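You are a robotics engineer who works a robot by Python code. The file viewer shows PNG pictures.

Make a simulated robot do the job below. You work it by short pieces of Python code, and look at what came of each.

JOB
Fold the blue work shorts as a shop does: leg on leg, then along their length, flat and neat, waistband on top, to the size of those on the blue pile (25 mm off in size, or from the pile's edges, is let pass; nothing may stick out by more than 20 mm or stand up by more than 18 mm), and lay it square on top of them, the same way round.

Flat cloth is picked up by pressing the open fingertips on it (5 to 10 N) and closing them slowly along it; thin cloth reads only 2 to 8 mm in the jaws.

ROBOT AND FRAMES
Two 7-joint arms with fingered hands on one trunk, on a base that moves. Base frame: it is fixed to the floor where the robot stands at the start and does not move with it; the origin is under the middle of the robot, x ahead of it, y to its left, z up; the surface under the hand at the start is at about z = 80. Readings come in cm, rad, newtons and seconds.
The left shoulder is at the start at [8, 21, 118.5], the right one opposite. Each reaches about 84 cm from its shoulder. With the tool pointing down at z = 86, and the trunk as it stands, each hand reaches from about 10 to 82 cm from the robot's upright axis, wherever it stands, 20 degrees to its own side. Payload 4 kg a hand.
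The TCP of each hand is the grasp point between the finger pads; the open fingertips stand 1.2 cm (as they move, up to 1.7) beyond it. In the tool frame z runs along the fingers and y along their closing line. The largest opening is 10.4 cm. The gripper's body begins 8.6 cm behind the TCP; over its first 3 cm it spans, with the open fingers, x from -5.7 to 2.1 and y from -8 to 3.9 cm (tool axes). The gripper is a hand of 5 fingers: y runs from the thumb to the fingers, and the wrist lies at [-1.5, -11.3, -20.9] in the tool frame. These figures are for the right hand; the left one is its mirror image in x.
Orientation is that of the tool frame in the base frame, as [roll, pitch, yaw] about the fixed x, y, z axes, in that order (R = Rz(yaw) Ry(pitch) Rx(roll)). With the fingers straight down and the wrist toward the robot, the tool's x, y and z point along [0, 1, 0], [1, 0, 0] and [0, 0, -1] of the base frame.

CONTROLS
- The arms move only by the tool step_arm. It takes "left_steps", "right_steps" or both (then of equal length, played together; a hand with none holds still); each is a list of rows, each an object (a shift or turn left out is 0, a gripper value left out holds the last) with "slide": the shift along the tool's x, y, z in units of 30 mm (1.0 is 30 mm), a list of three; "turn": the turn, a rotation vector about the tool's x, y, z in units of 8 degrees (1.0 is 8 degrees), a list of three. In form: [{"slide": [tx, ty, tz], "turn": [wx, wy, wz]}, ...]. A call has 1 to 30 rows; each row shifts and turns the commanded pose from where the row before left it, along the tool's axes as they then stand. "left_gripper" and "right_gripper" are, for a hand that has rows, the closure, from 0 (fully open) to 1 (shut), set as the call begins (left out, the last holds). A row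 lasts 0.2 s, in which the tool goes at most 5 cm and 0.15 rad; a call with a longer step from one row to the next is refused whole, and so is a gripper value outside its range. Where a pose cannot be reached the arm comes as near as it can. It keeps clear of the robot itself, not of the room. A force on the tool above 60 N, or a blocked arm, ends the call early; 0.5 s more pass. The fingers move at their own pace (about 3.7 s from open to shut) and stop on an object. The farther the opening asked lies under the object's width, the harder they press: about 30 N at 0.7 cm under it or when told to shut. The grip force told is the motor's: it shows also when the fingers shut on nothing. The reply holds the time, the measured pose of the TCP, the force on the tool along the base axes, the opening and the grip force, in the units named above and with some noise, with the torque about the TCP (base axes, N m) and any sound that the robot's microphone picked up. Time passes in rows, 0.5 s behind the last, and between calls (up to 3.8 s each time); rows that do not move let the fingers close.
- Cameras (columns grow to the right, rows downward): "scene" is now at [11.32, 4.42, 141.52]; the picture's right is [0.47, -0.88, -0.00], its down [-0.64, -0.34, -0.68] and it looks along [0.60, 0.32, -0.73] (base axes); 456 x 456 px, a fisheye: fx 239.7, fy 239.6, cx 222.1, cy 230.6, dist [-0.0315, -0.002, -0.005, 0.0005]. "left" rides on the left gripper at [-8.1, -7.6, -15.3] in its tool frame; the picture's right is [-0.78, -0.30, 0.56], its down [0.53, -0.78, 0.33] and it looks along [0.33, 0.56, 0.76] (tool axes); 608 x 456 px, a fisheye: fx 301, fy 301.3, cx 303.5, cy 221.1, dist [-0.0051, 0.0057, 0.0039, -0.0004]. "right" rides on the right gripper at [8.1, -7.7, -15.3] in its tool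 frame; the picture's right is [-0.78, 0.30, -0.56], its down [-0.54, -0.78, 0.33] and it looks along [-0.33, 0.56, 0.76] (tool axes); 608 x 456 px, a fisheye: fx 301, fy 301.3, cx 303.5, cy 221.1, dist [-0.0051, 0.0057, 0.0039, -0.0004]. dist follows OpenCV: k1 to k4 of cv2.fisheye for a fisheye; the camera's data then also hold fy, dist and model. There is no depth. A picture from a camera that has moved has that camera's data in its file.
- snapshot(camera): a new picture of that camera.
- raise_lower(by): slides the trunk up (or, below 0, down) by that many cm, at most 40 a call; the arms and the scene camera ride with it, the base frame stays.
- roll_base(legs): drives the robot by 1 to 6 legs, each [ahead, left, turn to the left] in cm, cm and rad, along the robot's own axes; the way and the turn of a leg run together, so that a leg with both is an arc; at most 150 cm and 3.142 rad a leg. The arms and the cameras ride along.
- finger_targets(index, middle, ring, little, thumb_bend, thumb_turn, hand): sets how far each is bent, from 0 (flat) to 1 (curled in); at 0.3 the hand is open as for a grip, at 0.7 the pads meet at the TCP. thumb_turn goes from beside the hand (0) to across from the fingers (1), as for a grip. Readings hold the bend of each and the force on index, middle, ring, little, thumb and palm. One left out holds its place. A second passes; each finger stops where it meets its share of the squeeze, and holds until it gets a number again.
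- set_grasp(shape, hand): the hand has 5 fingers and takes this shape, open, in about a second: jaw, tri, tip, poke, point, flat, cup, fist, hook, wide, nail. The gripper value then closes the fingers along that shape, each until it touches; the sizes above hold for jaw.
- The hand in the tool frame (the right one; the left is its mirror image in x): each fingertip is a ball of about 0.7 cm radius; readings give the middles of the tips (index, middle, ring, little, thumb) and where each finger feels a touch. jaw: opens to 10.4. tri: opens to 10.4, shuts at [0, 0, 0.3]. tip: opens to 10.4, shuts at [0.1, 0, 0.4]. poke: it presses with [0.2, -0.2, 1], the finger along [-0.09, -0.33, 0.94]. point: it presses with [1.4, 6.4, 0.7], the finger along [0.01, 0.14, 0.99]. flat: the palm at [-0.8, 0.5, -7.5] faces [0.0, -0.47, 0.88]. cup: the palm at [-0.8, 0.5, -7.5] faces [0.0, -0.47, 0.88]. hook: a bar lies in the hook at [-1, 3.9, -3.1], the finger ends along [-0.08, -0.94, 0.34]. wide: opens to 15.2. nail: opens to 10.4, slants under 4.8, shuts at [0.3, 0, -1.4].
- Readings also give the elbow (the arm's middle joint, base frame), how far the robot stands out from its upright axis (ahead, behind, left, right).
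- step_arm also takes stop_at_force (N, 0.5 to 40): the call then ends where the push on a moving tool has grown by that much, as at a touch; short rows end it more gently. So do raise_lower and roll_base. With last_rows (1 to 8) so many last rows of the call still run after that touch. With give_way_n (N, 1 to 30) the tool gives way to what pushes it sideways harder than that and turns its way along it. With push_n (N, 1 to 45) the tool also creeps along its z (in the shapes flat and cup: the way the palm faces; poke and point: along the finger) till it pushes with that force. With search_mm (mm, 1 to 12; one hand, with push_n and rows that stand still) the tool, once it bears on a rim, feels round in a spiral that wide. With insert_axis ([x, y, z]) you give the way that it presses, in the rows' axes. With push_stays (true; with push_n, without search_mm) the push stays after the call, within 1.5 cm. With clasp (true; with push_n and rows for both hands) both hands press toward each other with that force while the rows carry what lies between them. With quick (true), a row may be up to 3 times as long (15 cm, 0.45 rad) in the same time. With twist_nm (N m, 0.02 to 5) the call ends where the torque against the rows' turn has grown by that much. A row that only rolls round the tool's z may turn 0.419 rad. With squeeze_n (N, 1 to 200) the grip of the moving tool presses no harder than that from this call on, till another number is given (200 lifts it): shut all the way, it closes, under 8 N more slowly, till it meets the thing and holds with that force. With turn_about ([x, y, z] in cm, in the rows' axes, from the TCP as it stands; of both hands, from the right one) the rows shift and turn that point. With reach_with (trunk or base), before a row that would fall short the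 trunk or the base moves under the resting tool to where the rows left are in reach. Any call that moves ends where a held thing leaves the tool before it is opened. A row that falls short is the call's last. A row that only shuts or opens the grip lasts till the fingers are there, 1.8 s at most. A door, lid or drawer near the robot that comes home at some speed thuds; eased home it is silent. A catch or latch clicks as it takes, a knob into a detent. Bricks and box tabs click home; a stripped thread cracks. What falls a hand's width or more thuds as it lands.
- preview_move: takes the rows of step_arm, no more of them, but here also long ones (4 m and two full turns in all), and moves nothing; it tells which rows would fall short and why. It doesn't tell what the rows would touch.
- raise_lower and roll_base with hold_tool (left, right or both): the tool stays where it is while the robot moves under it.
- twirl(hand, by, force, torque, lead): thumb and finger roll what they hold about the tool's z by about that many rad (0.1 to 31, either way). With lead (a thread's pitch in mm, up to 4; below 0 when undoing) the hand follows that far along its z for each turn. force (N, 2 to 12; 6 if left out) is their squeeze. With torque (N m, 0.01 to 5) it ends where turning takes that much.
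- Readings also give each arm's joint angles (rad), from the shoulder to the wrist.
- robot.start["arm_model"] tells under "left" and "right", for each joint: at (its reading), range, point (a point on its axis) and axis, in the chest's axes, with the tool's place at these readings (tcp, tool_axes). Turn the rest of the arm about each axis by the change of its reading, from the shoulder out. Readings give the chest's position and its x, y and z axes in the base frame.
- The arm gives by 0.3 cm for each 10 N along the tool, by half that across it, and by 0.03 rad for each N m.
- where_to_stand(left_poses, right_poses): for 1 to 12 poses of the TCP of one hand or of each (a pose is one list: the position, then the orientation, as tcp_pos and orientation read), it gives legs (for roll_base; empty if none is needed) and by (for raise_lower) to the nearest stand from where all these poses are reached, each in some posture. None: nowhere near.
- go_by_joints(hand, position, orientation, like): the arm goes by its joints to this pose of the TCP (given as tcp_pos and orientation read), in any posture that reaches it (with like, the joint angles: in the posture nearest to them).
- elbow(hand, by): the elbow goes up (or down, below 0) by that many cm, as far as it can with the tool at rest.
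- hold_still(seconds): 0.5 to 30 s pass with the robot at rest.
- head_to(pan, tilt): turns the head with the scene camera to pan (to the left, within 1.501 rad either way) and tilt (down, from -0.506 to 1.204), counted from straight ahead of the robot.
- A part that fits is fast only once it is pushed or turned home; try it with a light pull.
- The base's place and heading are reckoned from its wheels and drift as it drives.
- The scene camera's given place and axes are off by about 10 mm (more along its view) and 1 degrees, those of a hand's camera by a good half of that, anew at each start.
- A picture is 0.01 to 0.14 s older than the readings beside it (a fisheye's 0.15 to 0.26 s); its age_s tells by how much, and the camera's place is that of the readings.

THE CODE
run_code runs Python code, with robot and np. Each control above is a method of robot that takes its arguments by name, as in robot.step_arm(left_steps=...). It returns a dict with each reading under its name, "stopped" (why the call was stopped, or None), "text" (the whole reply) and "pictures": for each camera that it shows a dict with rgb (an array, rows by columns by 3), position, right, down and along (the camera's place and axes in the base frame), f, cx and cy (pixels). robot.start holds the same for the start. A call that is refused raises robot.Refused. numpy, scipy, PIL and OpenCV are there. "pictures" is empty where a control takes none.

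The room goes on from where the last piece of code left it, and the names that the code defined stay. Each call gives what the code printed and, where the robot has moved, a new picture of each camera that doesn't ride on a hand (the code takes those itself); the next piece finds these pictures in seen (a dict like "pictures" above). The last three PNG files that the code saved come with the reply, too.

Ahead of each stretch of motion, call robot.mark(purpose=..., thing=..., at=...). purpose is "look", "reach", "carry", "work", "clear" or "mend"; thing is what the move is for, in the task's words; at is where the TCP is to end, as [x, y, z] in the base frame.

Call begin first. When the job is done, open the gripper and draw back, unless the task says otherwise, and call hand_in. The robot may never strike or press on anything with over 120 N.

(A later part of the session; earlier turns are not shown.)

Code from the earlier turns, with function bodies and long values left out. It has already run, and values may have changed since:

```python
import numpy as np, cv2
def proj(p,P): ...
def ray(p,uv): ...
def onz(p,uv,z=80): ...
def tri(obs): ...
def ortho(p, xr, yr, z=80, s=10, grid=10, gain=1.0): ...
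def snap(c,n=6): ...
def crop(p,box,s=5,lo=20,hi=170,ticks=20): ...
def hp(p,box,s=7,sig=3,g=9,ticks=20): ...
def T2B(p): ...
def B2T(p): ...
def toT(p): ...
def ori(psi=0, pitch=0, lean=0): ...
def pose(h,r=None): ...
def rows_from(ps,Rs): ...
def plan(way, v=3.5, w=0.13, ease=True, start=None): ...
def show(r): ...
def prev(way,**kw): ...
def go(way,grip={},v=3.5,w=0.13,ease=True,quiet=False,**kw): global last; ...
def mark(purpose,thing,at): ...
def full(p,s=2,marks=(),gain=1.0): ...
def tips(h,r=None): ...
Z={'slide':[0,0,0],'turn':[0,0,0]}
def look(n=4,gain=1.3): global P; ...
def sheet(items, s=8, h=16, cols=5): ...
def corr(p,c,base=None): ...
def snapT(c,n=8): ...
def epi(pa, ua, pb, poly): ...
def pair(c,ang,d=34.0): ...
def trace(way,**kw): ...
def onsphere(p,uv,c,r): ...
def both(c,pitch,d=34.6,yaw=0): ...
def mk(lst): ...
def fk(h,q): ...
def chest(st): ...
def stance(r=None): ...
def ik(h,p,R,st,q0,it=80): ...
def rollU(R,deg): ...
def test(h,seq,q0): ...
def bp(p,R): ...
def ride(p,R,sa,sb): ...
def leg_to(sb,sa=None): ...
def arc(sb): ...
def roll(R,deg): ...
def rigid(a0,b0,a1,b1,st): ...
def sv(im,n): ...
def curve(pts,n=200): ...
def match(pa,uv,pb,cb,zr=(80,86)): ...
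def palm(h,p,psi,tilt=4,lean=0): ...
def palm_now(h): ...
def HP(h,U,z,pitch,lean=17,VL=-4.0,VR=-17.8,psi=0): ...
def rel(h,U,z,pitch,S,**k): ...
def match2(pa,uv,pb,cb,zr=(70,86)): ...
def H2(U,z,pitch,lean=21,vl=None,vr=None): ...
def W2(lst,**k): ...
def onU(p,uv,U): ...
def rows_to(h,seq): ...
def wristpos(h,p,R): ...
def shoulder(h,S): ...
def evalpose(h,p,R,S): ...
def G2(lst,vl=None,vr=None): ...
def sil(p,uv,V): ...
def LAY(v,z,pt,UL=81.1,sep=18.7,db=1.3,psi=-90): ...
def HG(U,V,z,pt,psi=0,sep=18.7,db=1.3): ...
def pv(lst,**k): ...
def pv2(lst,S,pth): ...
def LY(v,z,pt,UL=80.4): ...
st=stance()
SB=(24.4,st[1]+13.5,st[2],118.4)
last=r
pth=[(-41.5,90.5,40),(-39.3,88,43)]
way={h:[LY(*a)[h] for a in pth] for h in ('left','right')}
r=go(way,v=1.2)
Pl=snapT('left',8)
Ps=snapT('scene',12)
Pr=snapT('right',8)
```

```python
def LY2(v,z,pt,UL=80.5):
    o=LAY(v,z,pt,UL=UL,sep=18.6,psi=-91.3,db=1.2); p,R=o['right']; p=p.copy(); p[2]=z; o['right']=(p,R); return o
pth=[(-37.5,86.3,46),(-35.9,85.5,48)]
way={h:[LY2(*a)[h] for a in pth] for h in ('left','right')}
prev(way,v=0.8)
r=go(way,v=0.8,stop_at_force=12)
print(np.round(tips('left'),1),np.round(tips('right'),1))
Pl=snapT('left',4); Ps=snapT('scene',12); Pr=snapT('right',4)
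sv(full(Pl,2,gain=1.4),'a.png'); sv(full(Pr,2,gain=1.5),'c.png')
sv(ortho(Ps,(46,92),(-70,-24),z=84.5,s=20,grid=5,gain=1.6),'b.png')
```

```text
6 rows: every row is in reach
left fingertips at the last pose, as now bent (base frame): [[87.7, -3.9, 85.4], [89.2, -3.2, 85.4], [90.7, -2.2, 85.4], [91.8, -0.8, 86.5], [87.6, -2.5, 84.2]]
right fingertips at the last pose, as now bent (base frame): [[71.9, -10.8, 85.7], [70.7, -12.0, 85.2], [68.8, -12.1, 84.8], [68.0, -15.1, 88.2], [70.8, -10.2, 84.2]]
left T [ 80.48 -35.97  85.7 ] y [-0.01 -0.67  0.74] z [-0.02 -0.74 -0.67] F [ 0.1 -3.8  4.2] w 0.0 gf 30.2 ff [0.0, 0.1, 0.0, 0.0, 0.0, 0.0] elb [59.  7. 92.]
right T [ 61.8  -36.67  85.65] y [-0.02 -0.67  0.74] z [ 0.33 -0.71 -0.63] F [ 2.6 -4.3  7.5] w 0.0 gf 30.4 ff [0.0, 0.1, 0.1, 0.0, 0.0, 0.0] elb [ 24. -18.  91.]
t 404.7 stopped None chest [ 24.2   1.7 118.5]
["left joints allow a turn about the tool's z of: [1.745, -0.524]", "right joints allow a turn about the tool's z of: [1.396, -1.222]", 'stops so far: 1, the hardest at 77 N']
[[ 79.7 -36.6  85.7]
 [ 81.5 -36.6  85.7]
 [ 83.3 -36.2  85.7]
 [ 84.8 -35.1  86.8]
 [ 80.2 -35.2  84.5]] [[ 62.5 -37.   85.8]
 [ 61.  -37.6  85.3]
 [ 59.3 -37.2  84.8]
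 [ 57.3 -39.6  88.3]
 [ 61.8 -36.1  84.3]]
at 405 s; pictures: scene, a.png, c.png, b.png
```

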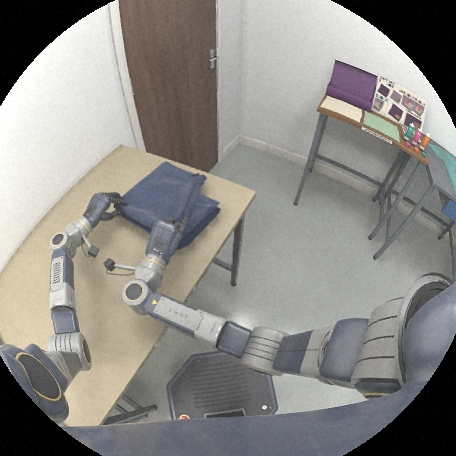

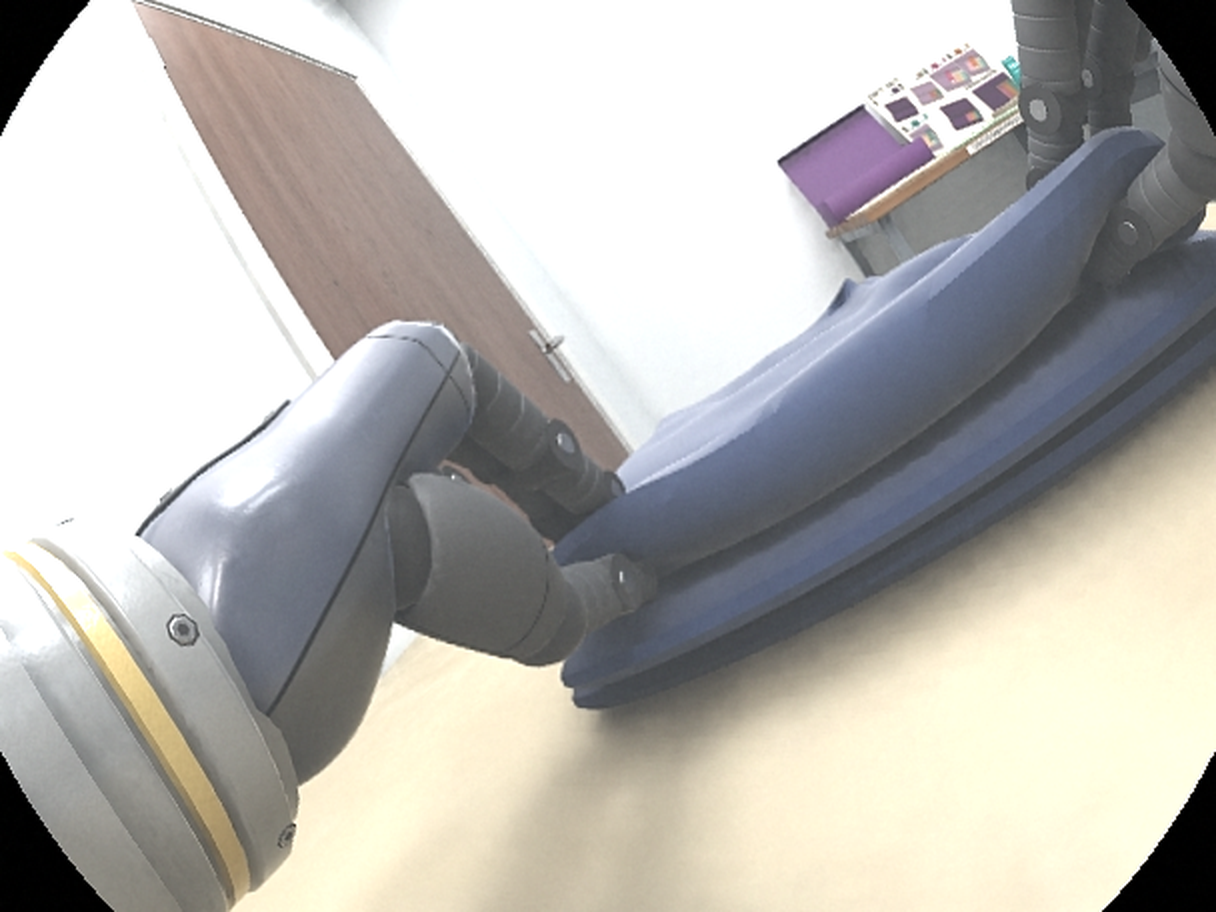

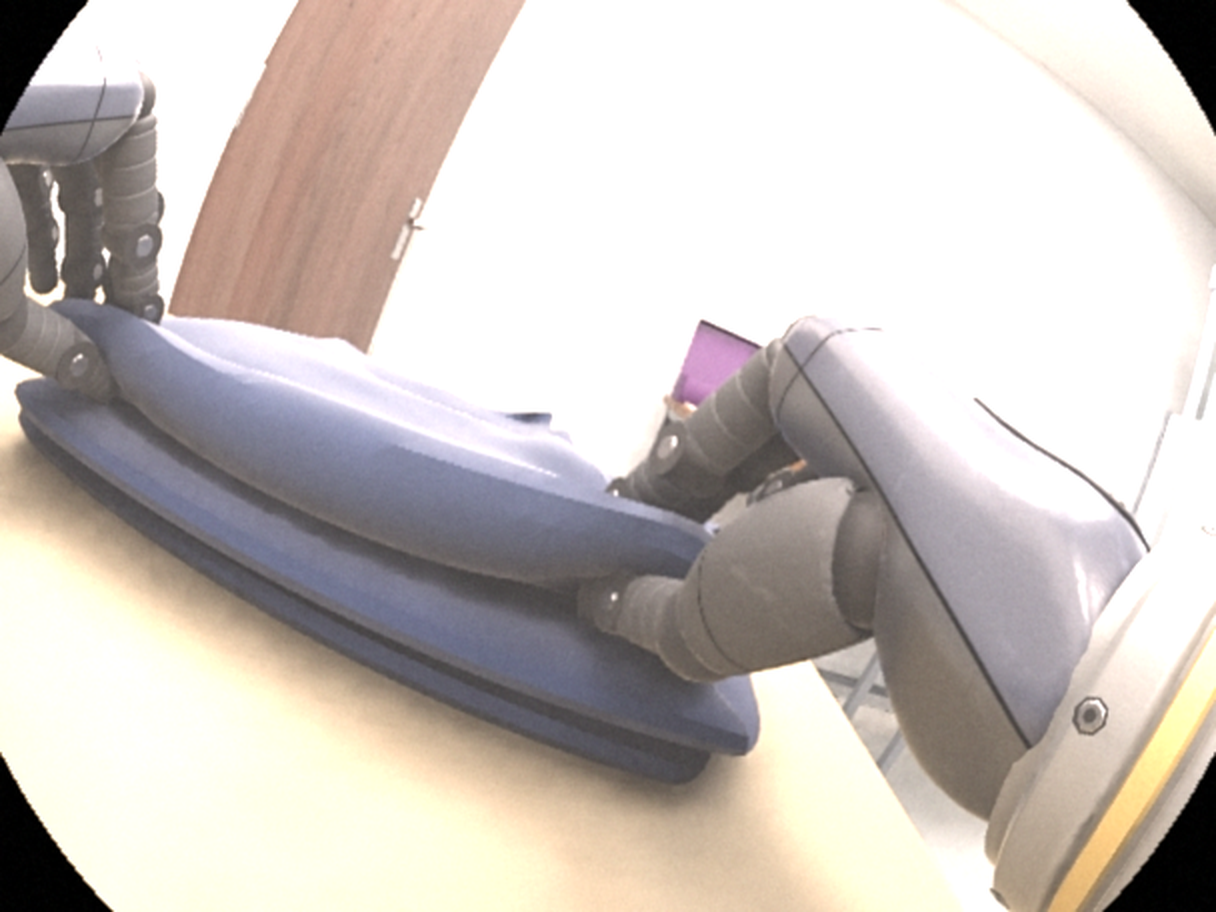

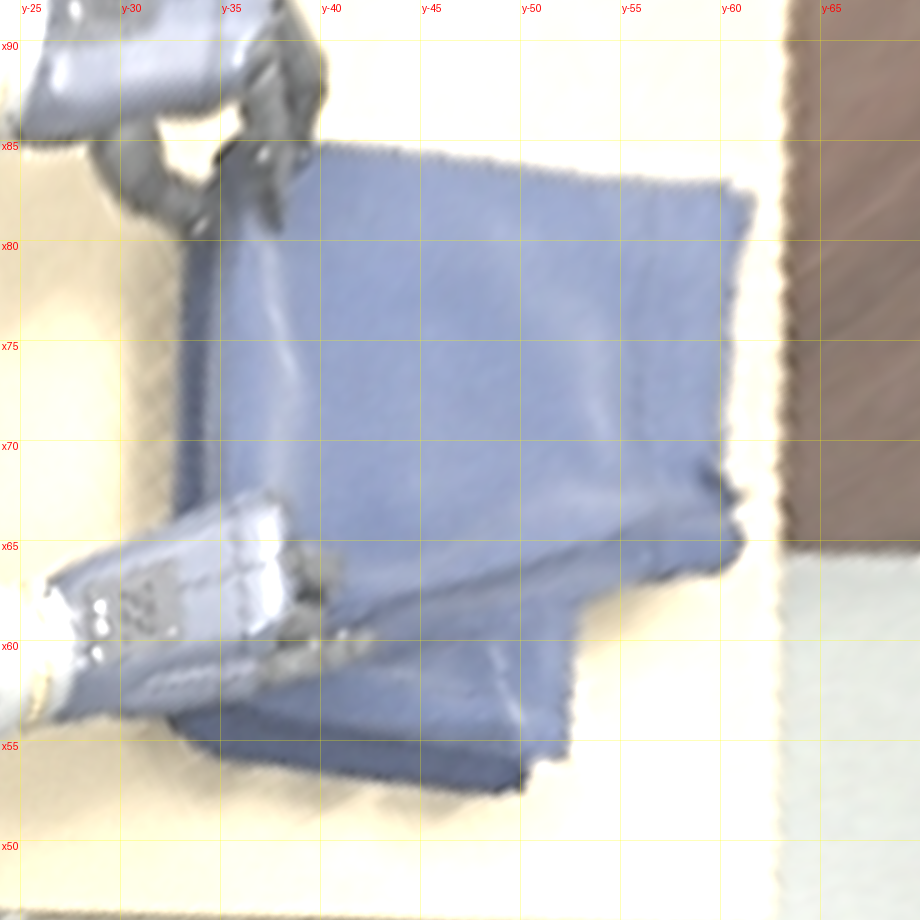

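```python
mark('clear','folded blue work shorts on the pile',(80.5,-26,90))
pl=pose('left')[0]; pr=pose('right')[0]
offs=[(0,0.3),(0,0.6),(0,0.85),(0.2,1.1),(0.6,1.3),(1.2,1.5),(2.0,1.65),(3.0,1.75),(4.2,1.8),(5.6,1.9),(7.2,2.3),(8.6,3.0),(9.5,3.7),(10,4.2)]
sl=[pl+np.array([0,a,b]) for a,b in offs]; sr=[pr+np.array([0,a,b+0.1]) for a,b in offs]
r=robot.step_arm(left_steps=rows_to('left',sl),right_steps=rows_to('right',sr),left_gripper=0.55,right_gripper=0.55); last=r; show(r)
Pl=snapT('left',8); Ps=snapT('scene',12); Pr=snapT('right',8)
sv(full(Pl,2,gain=1.4),'a.png'); sv(full(Pr,2,gain=1.4),'c.png')
sv(ortho(Ps,(46,92),(-70,-24),z=84.5,s=20,grid=5,gain=1.6),'b.png')
```

```text
left T [ 80.51 -25.9   89.75] y [-0.01 -0.67  0.74] z [-0.02 -0.74 -0.67] F [-0.2 -0.1 -1.3] w 4.79 gf 0.0 ff [0.0, 0.0, 0.1, 0.0, 0.0, 0.0] elb [56. 11. 90.]
right T [ 61.9  -26.63  89.91] y [-0.02 -0.67  0.74] z [ 0.33 -0.7  -0.63] F [ 1.2 -1.8  3.6] w 4.79 gf 0.2 ff [0.0, 0.0, 0.1, 0.1, 0.0, 0.0] elb [ 26. -15.  92.]
t 408.1 stopped None chest [ 24.3   1.8 118.4]
["left joints allow a turn about the tool's z of: [2.094, -3.84]", "right joints allow a turn about the tool's z of: [1.222, -5.411]", 'stops so far: 1, the hardest at 77 N']
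at 408 s; pictures: scene, a.png, c.png, b.png
```

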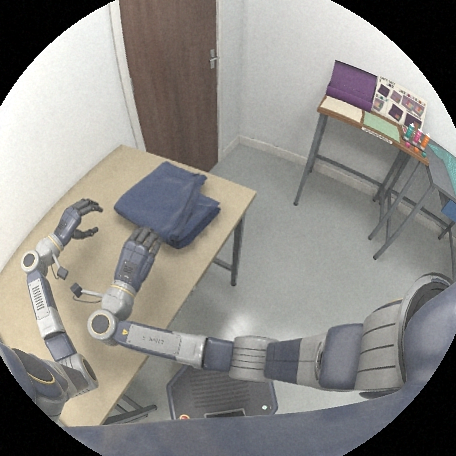

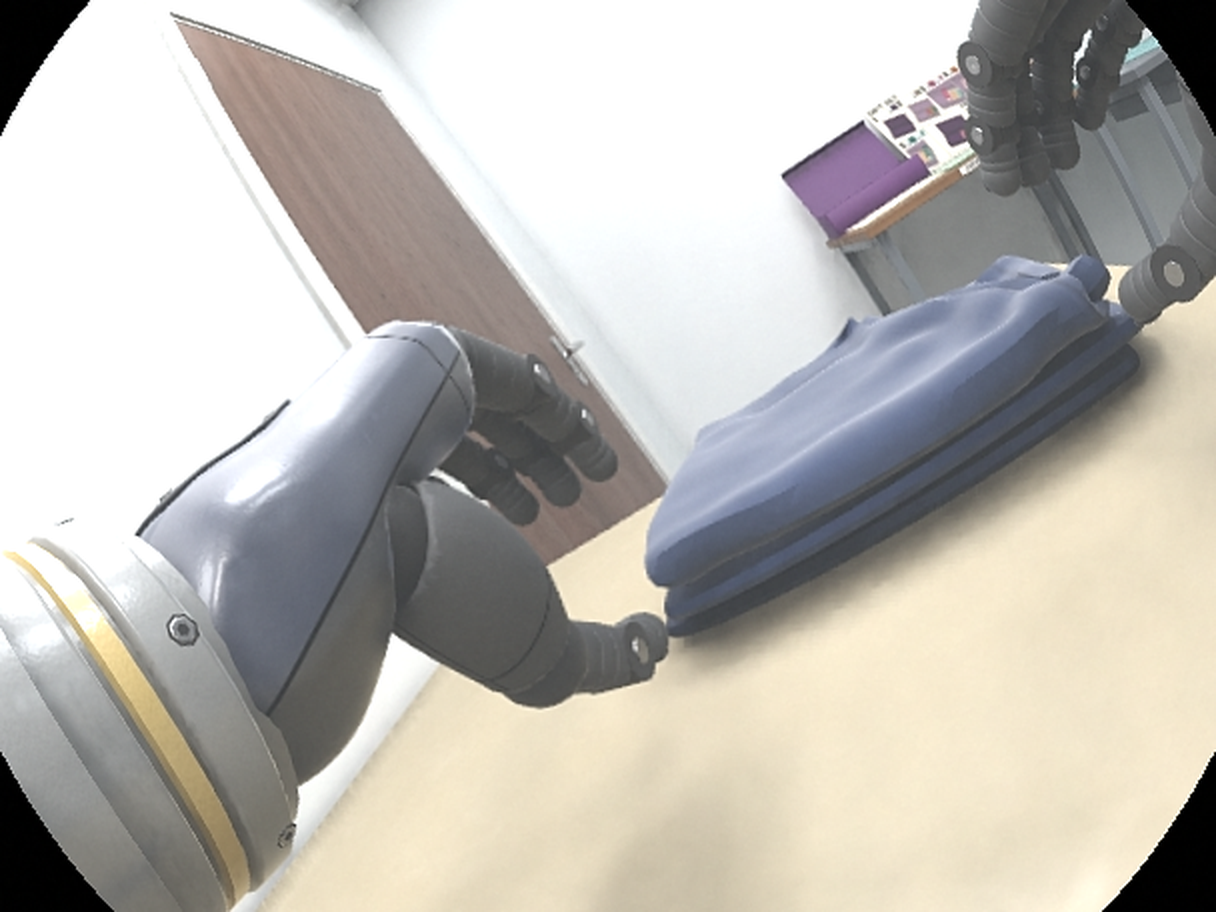

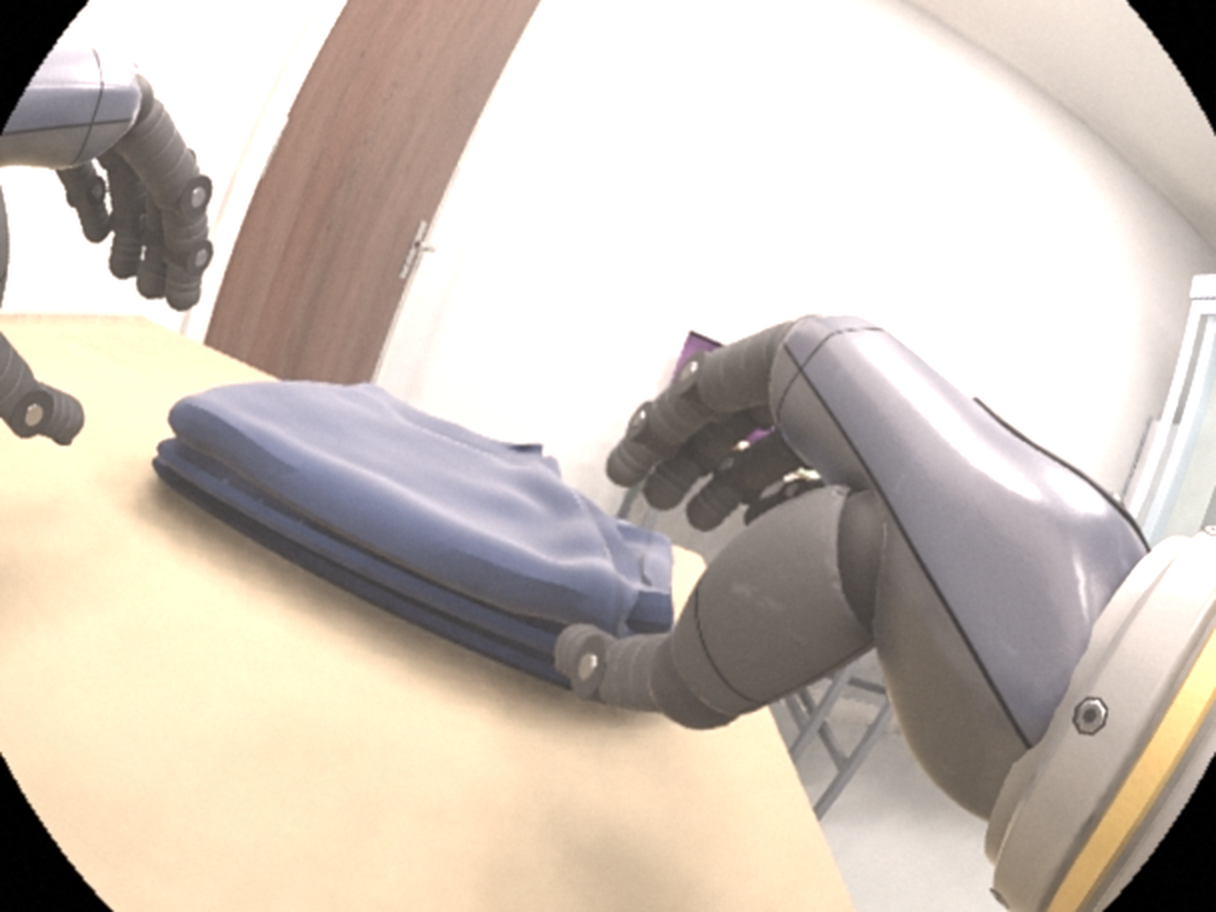

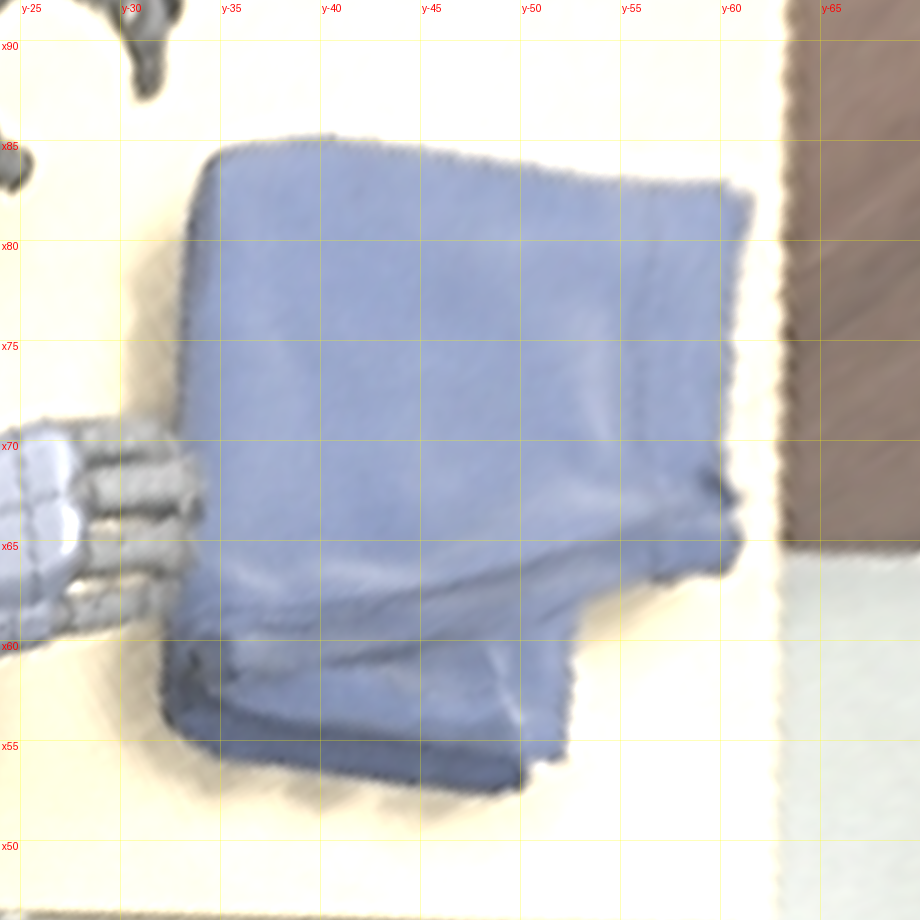

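```python
sv(crop(Pl,(315,115,585,330),s=4.5 if False else 4,lo=15,hi=150),'a.png')
sv(crop(Pr,(65,180,350,355),s=4,lo=20,hi=150),'b.png')
sv(crop(Ps,(105,150,235,255),s=9,lo=25,hi=170),'c.png')
print(Pl['position'],Pr['position'],Ps['position'])
```

```text
[72.65221152 -8.86702344 94.61967598] [64.79918784 -9.33347198 95.69581474] [ 30.10824709  -8.64690329 139.6663201 ]
at 408 s; pictures: a.png, b.png, c.png
```

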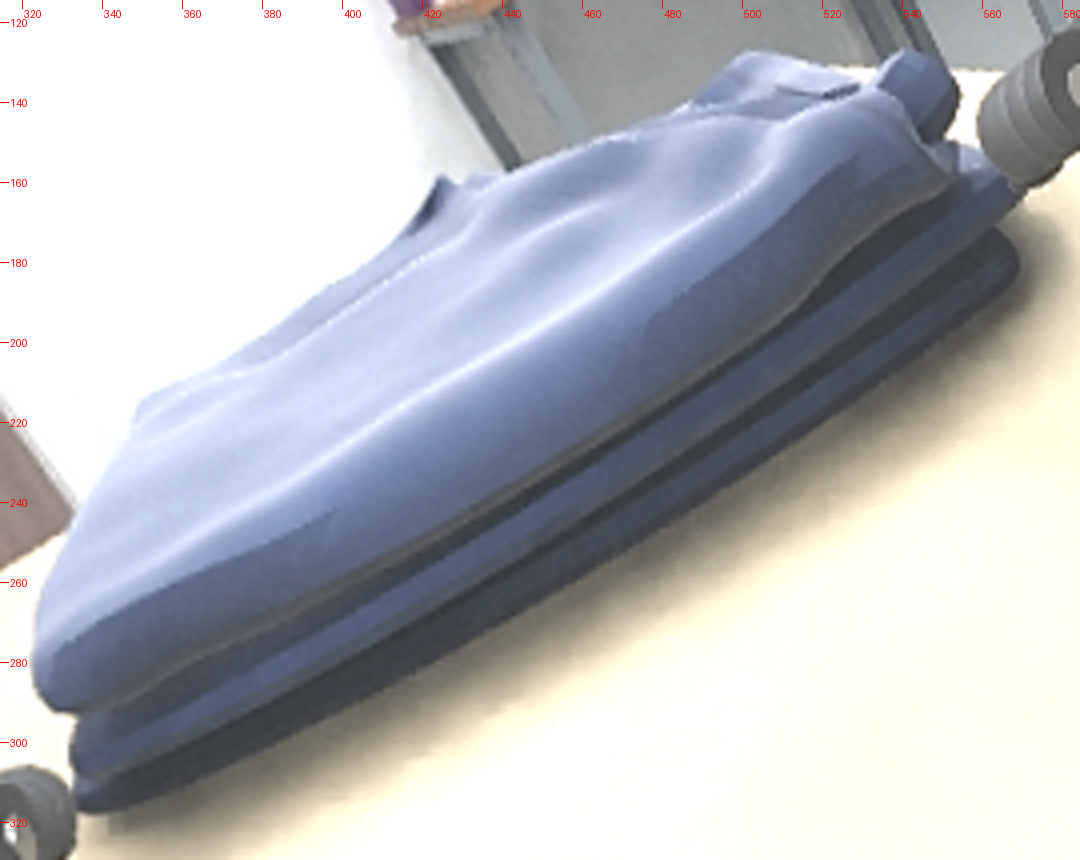

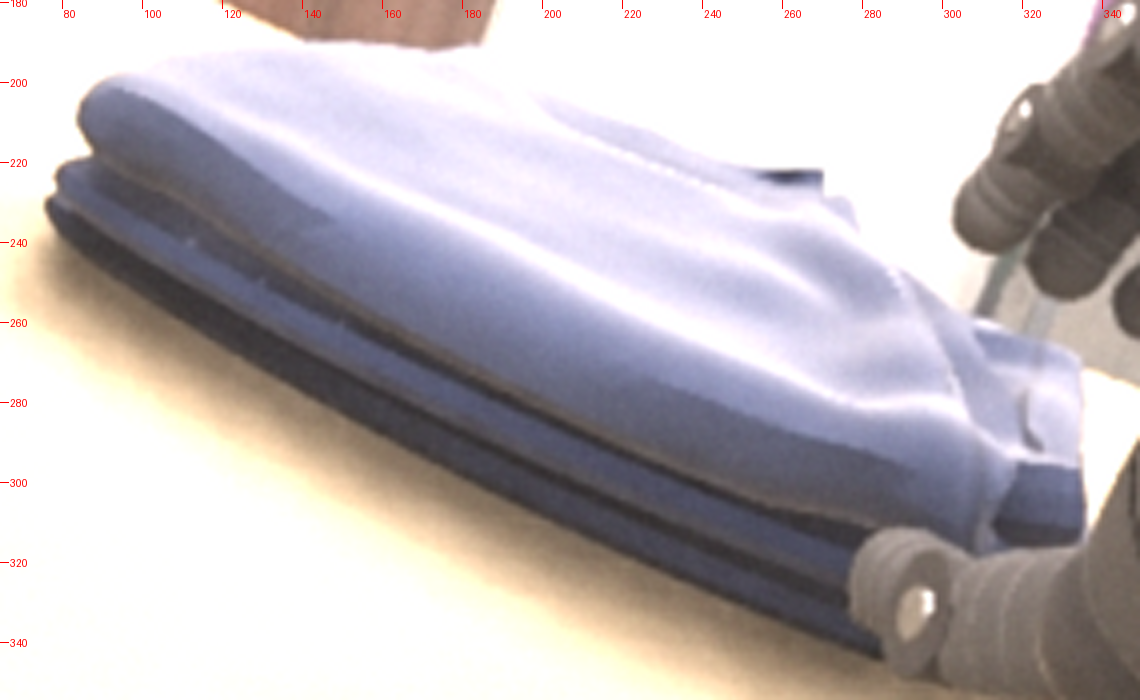

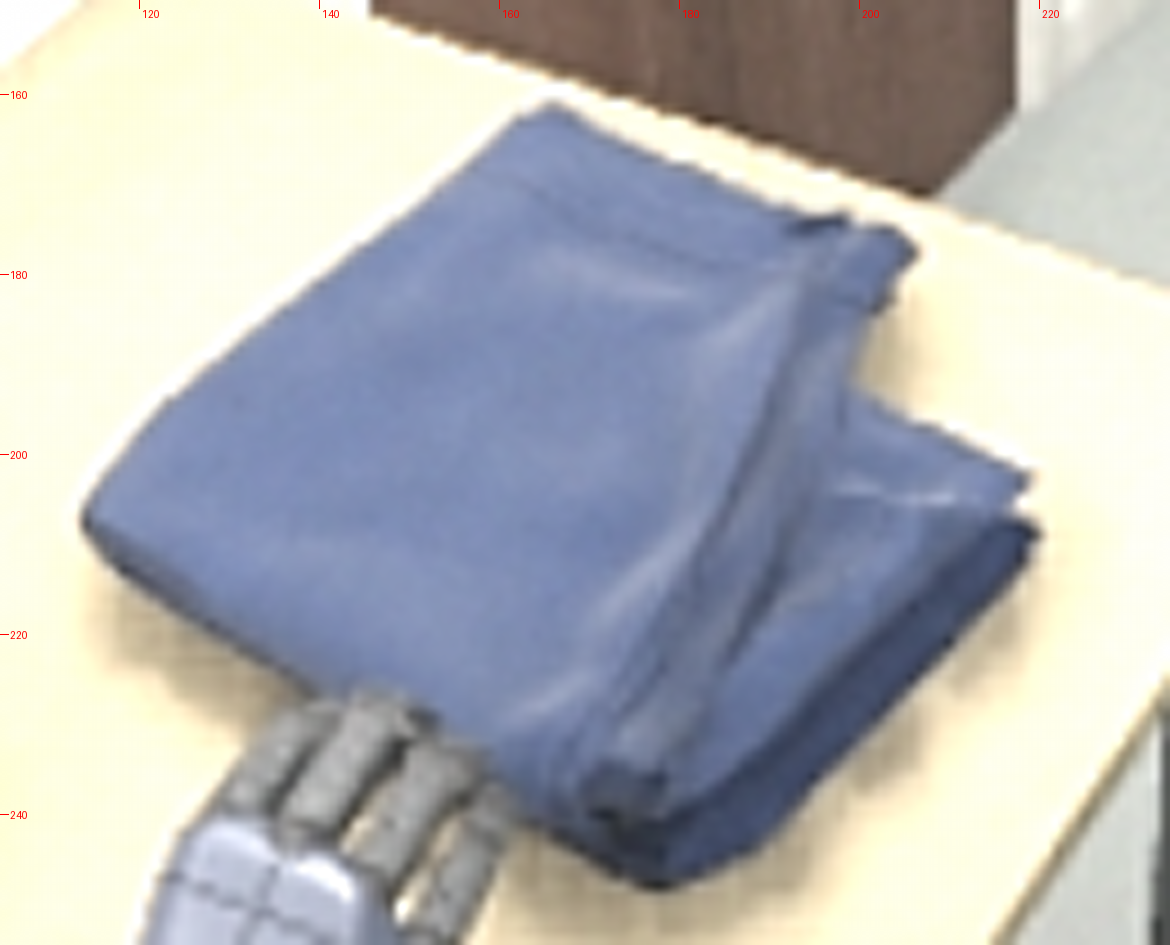

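```python
def onV(p,uv,V):
    d=np.array(ray(p,uv)); o=p['position']; return o+d*(V-o[1])/d[1]
print('waist tip',tri([(Pl,(425,158.5)),(Pr,(269.5,222)),(Ps,(198.5,173.5))]))
print('waist far',tri([(Pl,(350,214)),(Pr,(184,190.5)),(Ps,(166,161))]))
print('hem corner',tri([(Pl,(502,127.5)),(Pr,(333,268)),(Ps,(219,202.5))]))
print('inner fold corner',tri([(Pl,(553,134)),(Pr,(334,296)),(Ps,(177,236))]))
print('far fold corner',tri([(Pl,(322.5,280)),(Pr,(84,208)),(Ps,(113.5,207))]))
for uv in [(340,260),(400,222),(450,195),(500,162),(525,138),(540,127.5)]: print('L fold top',uv,np.round(onV(Pl,uv,-35.5),1),np.round(onV(Pl,uv,-37),1))
for uv in [(100,199),(160,226),(230,262),(300,279),(325,295)]: print('R fold top',uv,np.round(onV(Pr,uv,-35.5),1),np.round(onV(Pr,uv,-37),1))
for uv in [(410,257),(500,203)]: print('L fold bottom',np.round(onV(Pl,uv,-34),1))
for uv in [(110,196),(125,192),(140,190),(160,190.5),(172,192)]: print('R far edge',np.round(onU(Pr,uv,82.5),1))
for uv in [(440,163),(460,151),(480,143)]: print('L flap seam',np.round(onU(Pl,uv,64.5),1),np.round(onU(Pl,uv,63),1))
```

```text
waist tip (array([ 65.790268  , -59.23344152,  86.16502653]), [array([-0.5, -0. ]), array([0.2, 0.3]), array([-0. ,  0.1])])
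waist far (array([ 82.12312117, -61.2536094 ,  85.01506281]), [array([-0.1,  0.4]), array([1.7, 1.7]), array([-0.9, -0.6])])
hem corner (array([ 54.0394596 , -51.99933272,  84.64214612]), [array([-1.7,  0.9]), array([2.1, 1.1]), array([-0.3, -0. ])])
inner fold corner (array([ 57.29403268, -34.40799972,  86.21414233]), [array([-7.8, -5.1]), array([-0.6,  6.1]), array([0.1, 1.2])])
far fold corner (array([ 82.99086   , -33.91551193,  85.73165782]), [array([1.8, 4.9]), array([ 3.3, -4.6]), array([-0.2,  0.3])])
L fold top (340, 260) [ 80.8 -35.5  86.6] [ 81.2 -37.   86.1]
L fold top (400, 222) [ 74.  -35.5  86.6] [ 74.1 -37.   86.1]
L fold top (450, 195) [ 68.8 -35.5  86.1] [ 68.6 -37.   85.6]
L fold top (500, 162) [ 62.9 -35.5  85.9] [ 62.3 -37.   85.4]
L fold top (525, 138) [ 59.3 -35.5  86.3] [ 58.5 -37.   85.9]
L fold top (540, 127.5) [ 57.1 -35.5  86.3] [ 56.3 -37.   85.8]
R fold top (100, 199) [ 82.6 -35.5  86.2] [ 83.6 -37.   85.6]
R fold top (160, 226) [ 75.  -35.5  86.3] [ 75.6 -37.   85.8]
R fold top (230, 262) [ 67.4 -35.5  85.8] [ 67.6 -37.   85.3]
R fold top (300, 279) [ 60.8 -35.5  86.8] [ 60.6 -37.   86.3]
R fold top (325, 295) [ 58.  -35.5  86.2] [ 57.6 -37.   85.7]
L fold bottom [ 74.9 -34.   83.7]
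L fold bottom [ 65.2 -34.   83.2]
R far edge [ 82.5 -37.2  86.4]
R far edge [ 82.5 -40.2  86.6]
R far edge [ 82.5 -44.   86.5]
R far edge [ 82.5 -50.4  86. ]
R far edge [ 82.5 -55.5  85.4]
L flap seam [ 64.5 -55.9  84.7] [ 63.  -64.6  82.9]
L flap seam [ 64.5 -40.7  87.8] [ 63.  -46.6  86.5]
L flap seam [ 64.5 -33.2  89. ] [ 63.  -37.7  87.9]
at 408 s; pictures: none, as the robot has not moved
```

```python
st=stance(); SC=(24.3,-6,st[2],118.4)
def PP(h,p,psi,tilt=2): return palm(h,p,psi,tilt)
R1={'left':((79.3,-36.5),-90),'right':((60.8,-36.3),-68)}
R2={'left':((78.8,-49.5),-86),'right':((62.6,-50.3),-66)}
seq={h:[PP(h,(*R1[h][0],89),R1[h][1]),PP(h,(*R1[h][0],84.5),R1[h][1]),PP(h,(*R1[h][0],88.5),R1[h][1]),PP(h,(*R2[h][0],88.5),R2[h][1]),PP(h,(*R2[h][0],84),R2[h][1])] for h in R1}
way={h:[ride(p,R,SC,st) for p,R in seq[h]] for h in seq}
prev(way)
for h in seq: test(h,[(p,R,SC) for p,R in seq[h]],last[h+'_joint angles'])
```

```text
13 rows: every row is in reach
left fingertips at the last pose, as now bent (base frame): [[90.0, -15.0, 78.1], [91.4, -14.2, 78.1], [92.9, -13.4, 78.4], [94.1, -12.4, 79.6], [88.0, -9.6, 75.4]]
right fingertips at the last pose, as now bent (base frame): [[79.0, -19.0, 78.0], [77.9, -20.3, 78.1], [76.6, -21.4, 78.3], [75.3, -22.2, 79.6], [74.5, -15.5, 75.4]]
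left [ 78. -39.  82.] (24.3, -6, np.float64(-52.36676314193363), 118.4) err 0.0 0.00 q [ 0.8  0.5 -0.7  1.3  1.2 -1.  -1.1] elb [59.  1. 91.] wr(rob) [ 45.  36. -23.] cam(rob) [ 44.  24. -26.]
left [ 78. -39.  78.] (24.3, -6, np.float64(-52.36676314193363), 118.4) err 0.0 0.00 q [ 0.8  0.5 -0.6  1.1  1.3 -0.9 -1.3] elb [58.  0. 91.] wr(rob) [ 45.  36. -27.] cam(rob) [ 44.  24. -30.]
left [ 78. -39.  82.] (24.3, -6, np.float64(-52.36676314193363), 118.4) err 0.0 0.00 q [ 0.8  0.5 -0.6  1.2  1.2 -1.  -1.1] elb [58.  0. 91.] wr(rob) [ 45.  36. -23.] cam(rob) [ 44.  24. -26.]
left [ 78. -52.  82.] (24.3, -6, np.float64(-52.36676314193363), 118.4) err 0.0 0.00 q [ 0.4  0.7 -0.6  0.9  1.2 -0.7 -1. ] elb [62. -8. 95.] wr(rob) [ 54.  26. -23.] cam(rob) [ 54.  15. -26.]
left [ 78. -52.  77.] (24.3, -6, np.float64(-52.36676314193363), 118.4) err 0.0 0.00 q [ 0.3  0.7 -0.5  0.7  1.3 -0.6 -1.2] elb [61. -9. 94.] wr(rob) [ 54.  26. -28.] cam(rob) [ 54.  15. -31.]
right [ 63. -39.  82.] (24.3, -6, np.float64(-52.36676314193363), 118.4) err 0.0 0.00 q [-1.   0.5  0.   1.2 -1.1 -1.4  1.3] elb [ 24. -24.  91.] wr(rob) [ 30.  14. -23.] cam(rob) [ 38.  22. -26.]
right [ 63. -39.  78.] (24.3, -6, np.float64(-52.36676314193363), 118.4) err 0.0 0.00 q [-1.   0.5  0.   1.1 -1.1 -1.3  1.5] elb [ 24. -24.  91.] wr(rob) [ 30.  14. -27.] cam(rob) [ 38.  22. -30.]
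right [ 63. -39.  82.] (24.3, -6, np.float64(-52.36676314193363), 118.4) err 0.0 0.00 q [-1.   0.5  0.   1.2 -1.1 -1.3  1.4] elb [ 24. -24.  91.] wr(rob) [ 30.  14. -23.] cam(rob) [ 38.  22. -26.]
right [ 64. -53.  82.] (24.3, -6, np.float64(-52.36676314193363), 118.4) err 0.0 0.00 q [-0.7  0.6  0.1  1.1 -1.  -1.   1.2] elb [ 27. -27.  92.] wr(rob) [ 42.   7. -23.] cam(rob) [ 50.  14. -26.]
right [ 64. -53.  77.] (24.3, -6, np.float64(-52.36676314193363), 118.4) err 0.0 0.00 q [-0.7  0.6  0.1  0.9 -1.1 -0.9  1.3] elb [ 26. -28.  92.] wr(rob) [ 42.   7. -28.] cam(rob) [ 50.  14. -31.]
at 408 s; pictures: scene
```

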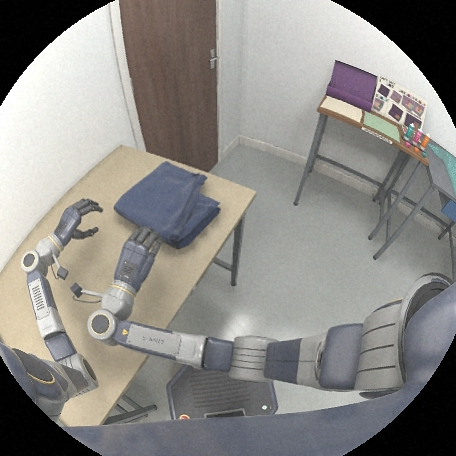

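```python
mark('reach','folded blue work shorts, to press them flat',(78,-39,78))
r=robot.set_grasp(shape='flat',hand='left'); last=r
r=robot.set_grasp(shape='flat',hand='right'); last=r
r=robot.roll_base(legs=[arc(SC)]); last=r; print(stance())
for h in ('left','right'):
    p,R=pose(h); print(np.round((tips(h)-p)@R,1))
R1={'left':((79.2,-36.5),-93),'right':((60.6,-36.3),-66)}
r=go({h:[PP(h,(*R1[h][0],89.5),R1[h][1],3)] for h in R1},v=2.5)
print(np.round(tips('left'),1),np.round(tips('right'),1))
look(3,1.3)
```

```text
(np.float64(24.33684425178318), np.float64(-6.047066384987671), np.float64(-52.30946736242055), np.float64(118.4))
[[-1.2  9.4 -2.3]
 [ 1.1 10.6 -1.9]
 [ 3.3  9.7 -2.4]
 [ 5.5  7.5 -3.7]
 [-4.   5.7 -4.8]]
[[ 1.3  9.6 -2.5]
 [-1.1 10.6 -1.9]
 [-3.3  9.8 -2.4]
 [-5.5  7.5 -3.6]
 [ 4.   5.7 -4.8]]
left T [ 78.32 -39.23  82.46] y [-0.05 -0.9   0.43] z [-0.02 -0.43 -0.9 ] F [ 0.6  0.1 -1.2] w 0.0 gf 0.0 ff [0.1, 0.0, 0.0, 0.1, 0.0, 0.0] elb [60.  1. 92.]
right T [ 62.5  -38.51  82.5 ] y [ 0.37 -0.83  0.42] z [ 0.17 -0.38 -0.91] F [1.2 0.7 2.6] w 0.0 gf 0.0 ff [0.0, 0.0, 0.0, 0.0, 0.0, 0.0] elb [ 24. -25.  91.]
t 413.0 stopped None chest [ 24.4  -6.1 118.4]
["left joints allow a turn about the tool's z of: [2.269, -4.014]", "right joints allow a turn about the tool's z of: [1.745, -4.189]", 'stops so far: 1, the hardest at 77 N']
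[[ 76.8 -46.7  88.5]
 [ 79.  -48.1  88.7]
 [ 81.3 -47.2  88.7]
 [ 83.5 -44.7  89. ]
 [ 74.2 -42.2  89.2]] [[ 66.8 -44.9  88.8]
 [ 65.1 -47.   88.7]
 [ 62.7 -47.1  88.7]
 [ 59.6 -45.7  88.9]
 [ 67.5 -39.8  89.2]]
at 413 s; pictures: scene, a.png, b.png, c.png
```

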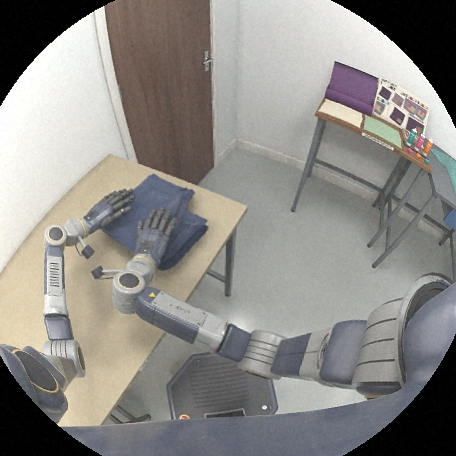

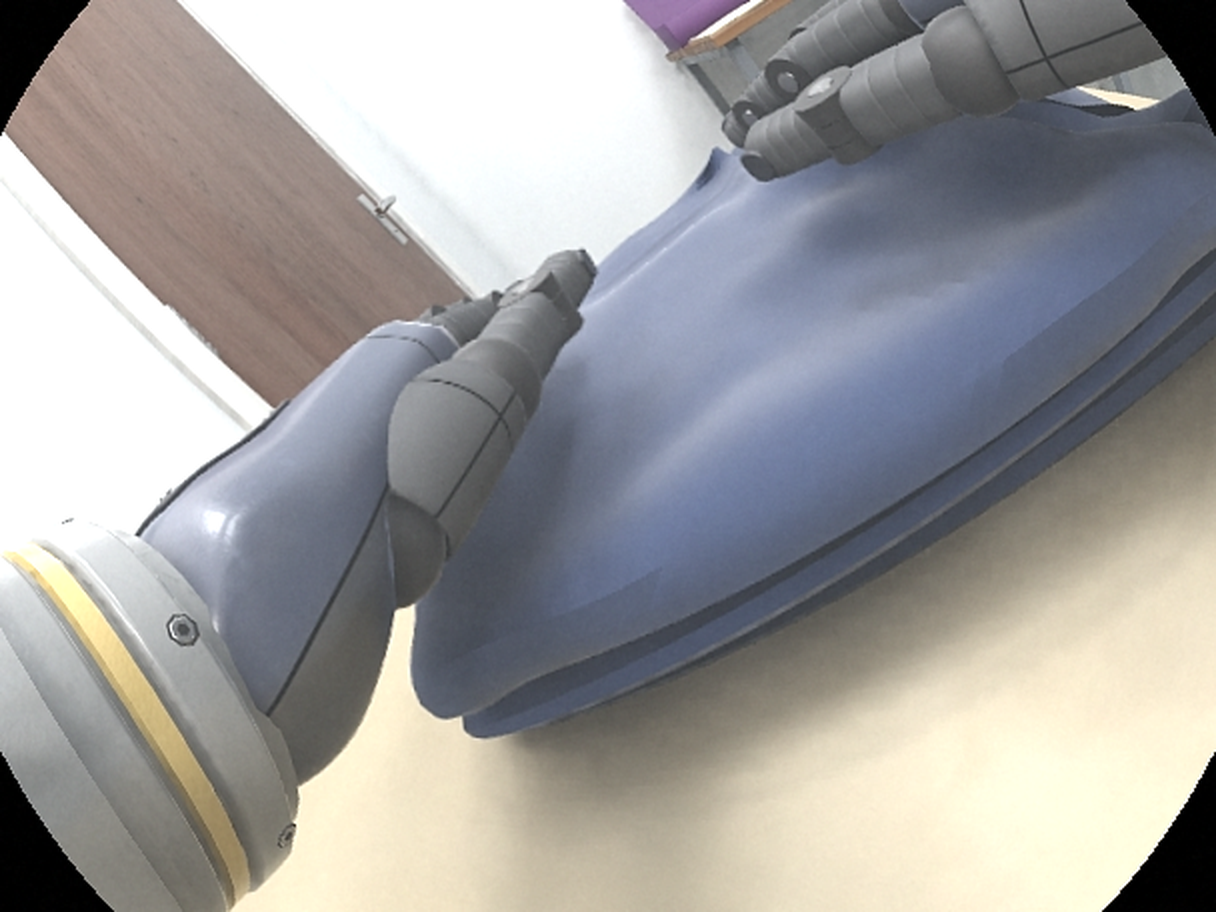

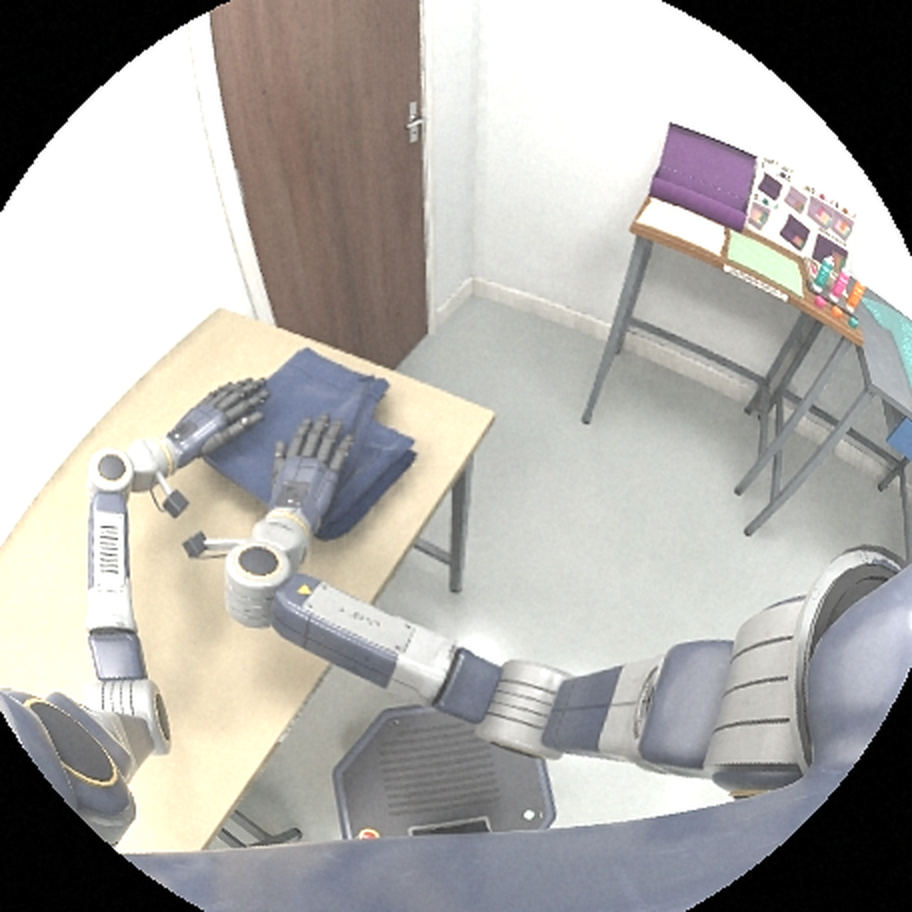

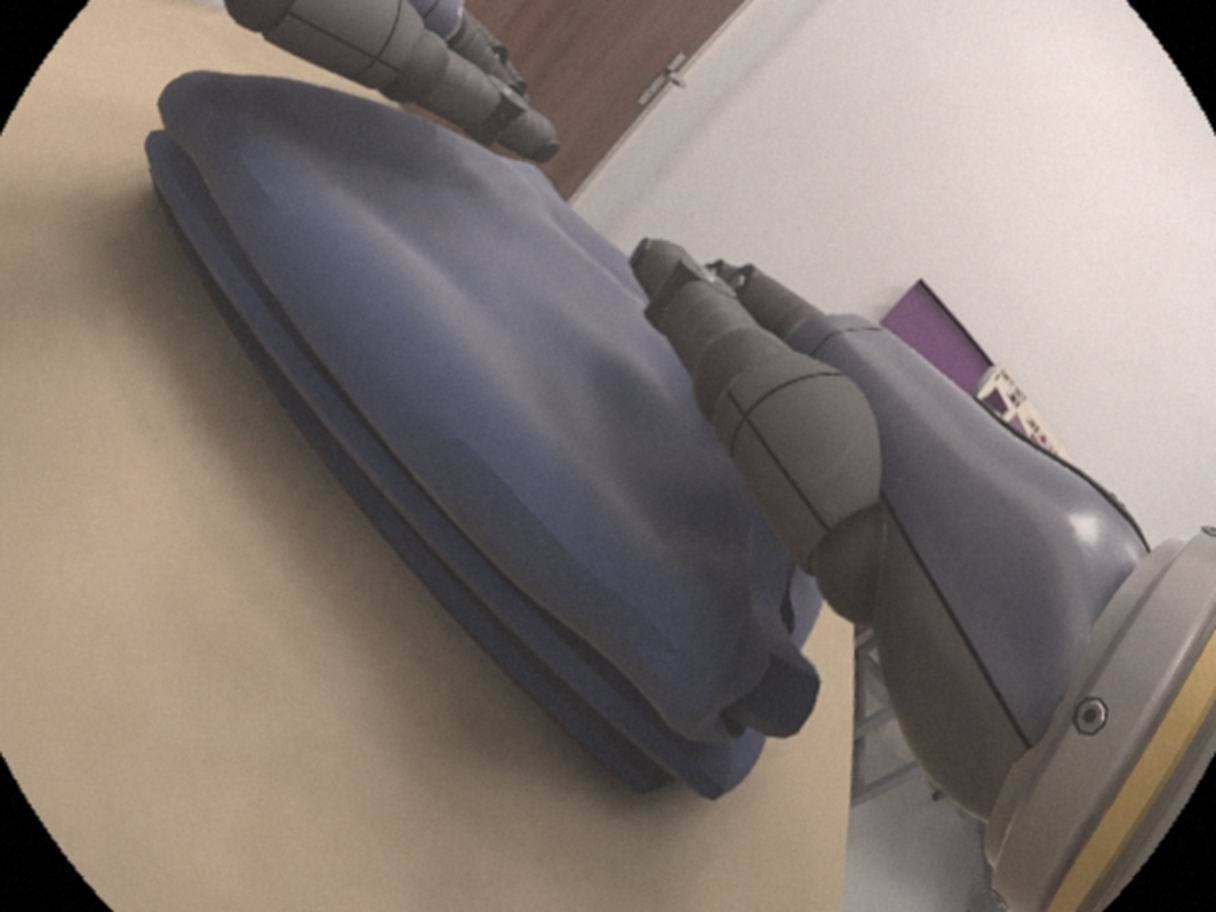

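```python
B4={'left':snapT('left',6),'right':snapT('right',6)}
def press(spec,zdown=84.4,n=14,F=15,tilt=1.5):
    r=go({h:[PP(h,(*spec[h][0],zdown),spec[h][1],tilt)] for h in spec},v=0.8,stop_at_force=8,quiet=True)
    kw={h+'_steps':[Z]*n for h in spec}
    r=robot.step_arm(push_n=F,**kw)
    globals()['last']=r
    for h in spec: print(h,'palm',np.round(palm_now(h),2),'tips z',np.round(tips(h)[:,2],2),'F',r[h+'_wrist_force'])
    print(r['stopped'])
    return r
mark('work','folded blue work shorts, pressed flat',(78.3,-39.3,77.6))
R1={'left':((79.6,-36.5),-93),'right':((60.6,-36.3),-66)}
r=press(R1)
look(2,1.3)
```

```text
left palm [ 79.53 -36.42  85.04] tips z [84.67 84.7  84.74 84.85 84.94] F [1.2, -2.5, 15.3]
right palm [ 60.57 -36.11  84.88] tips z [84.73 84.67 84.56 84.64 84.86] F [1.1, -2.6, 14.3]
None
at 419 s; pictures: scene, a.png, b.png, c.png
```

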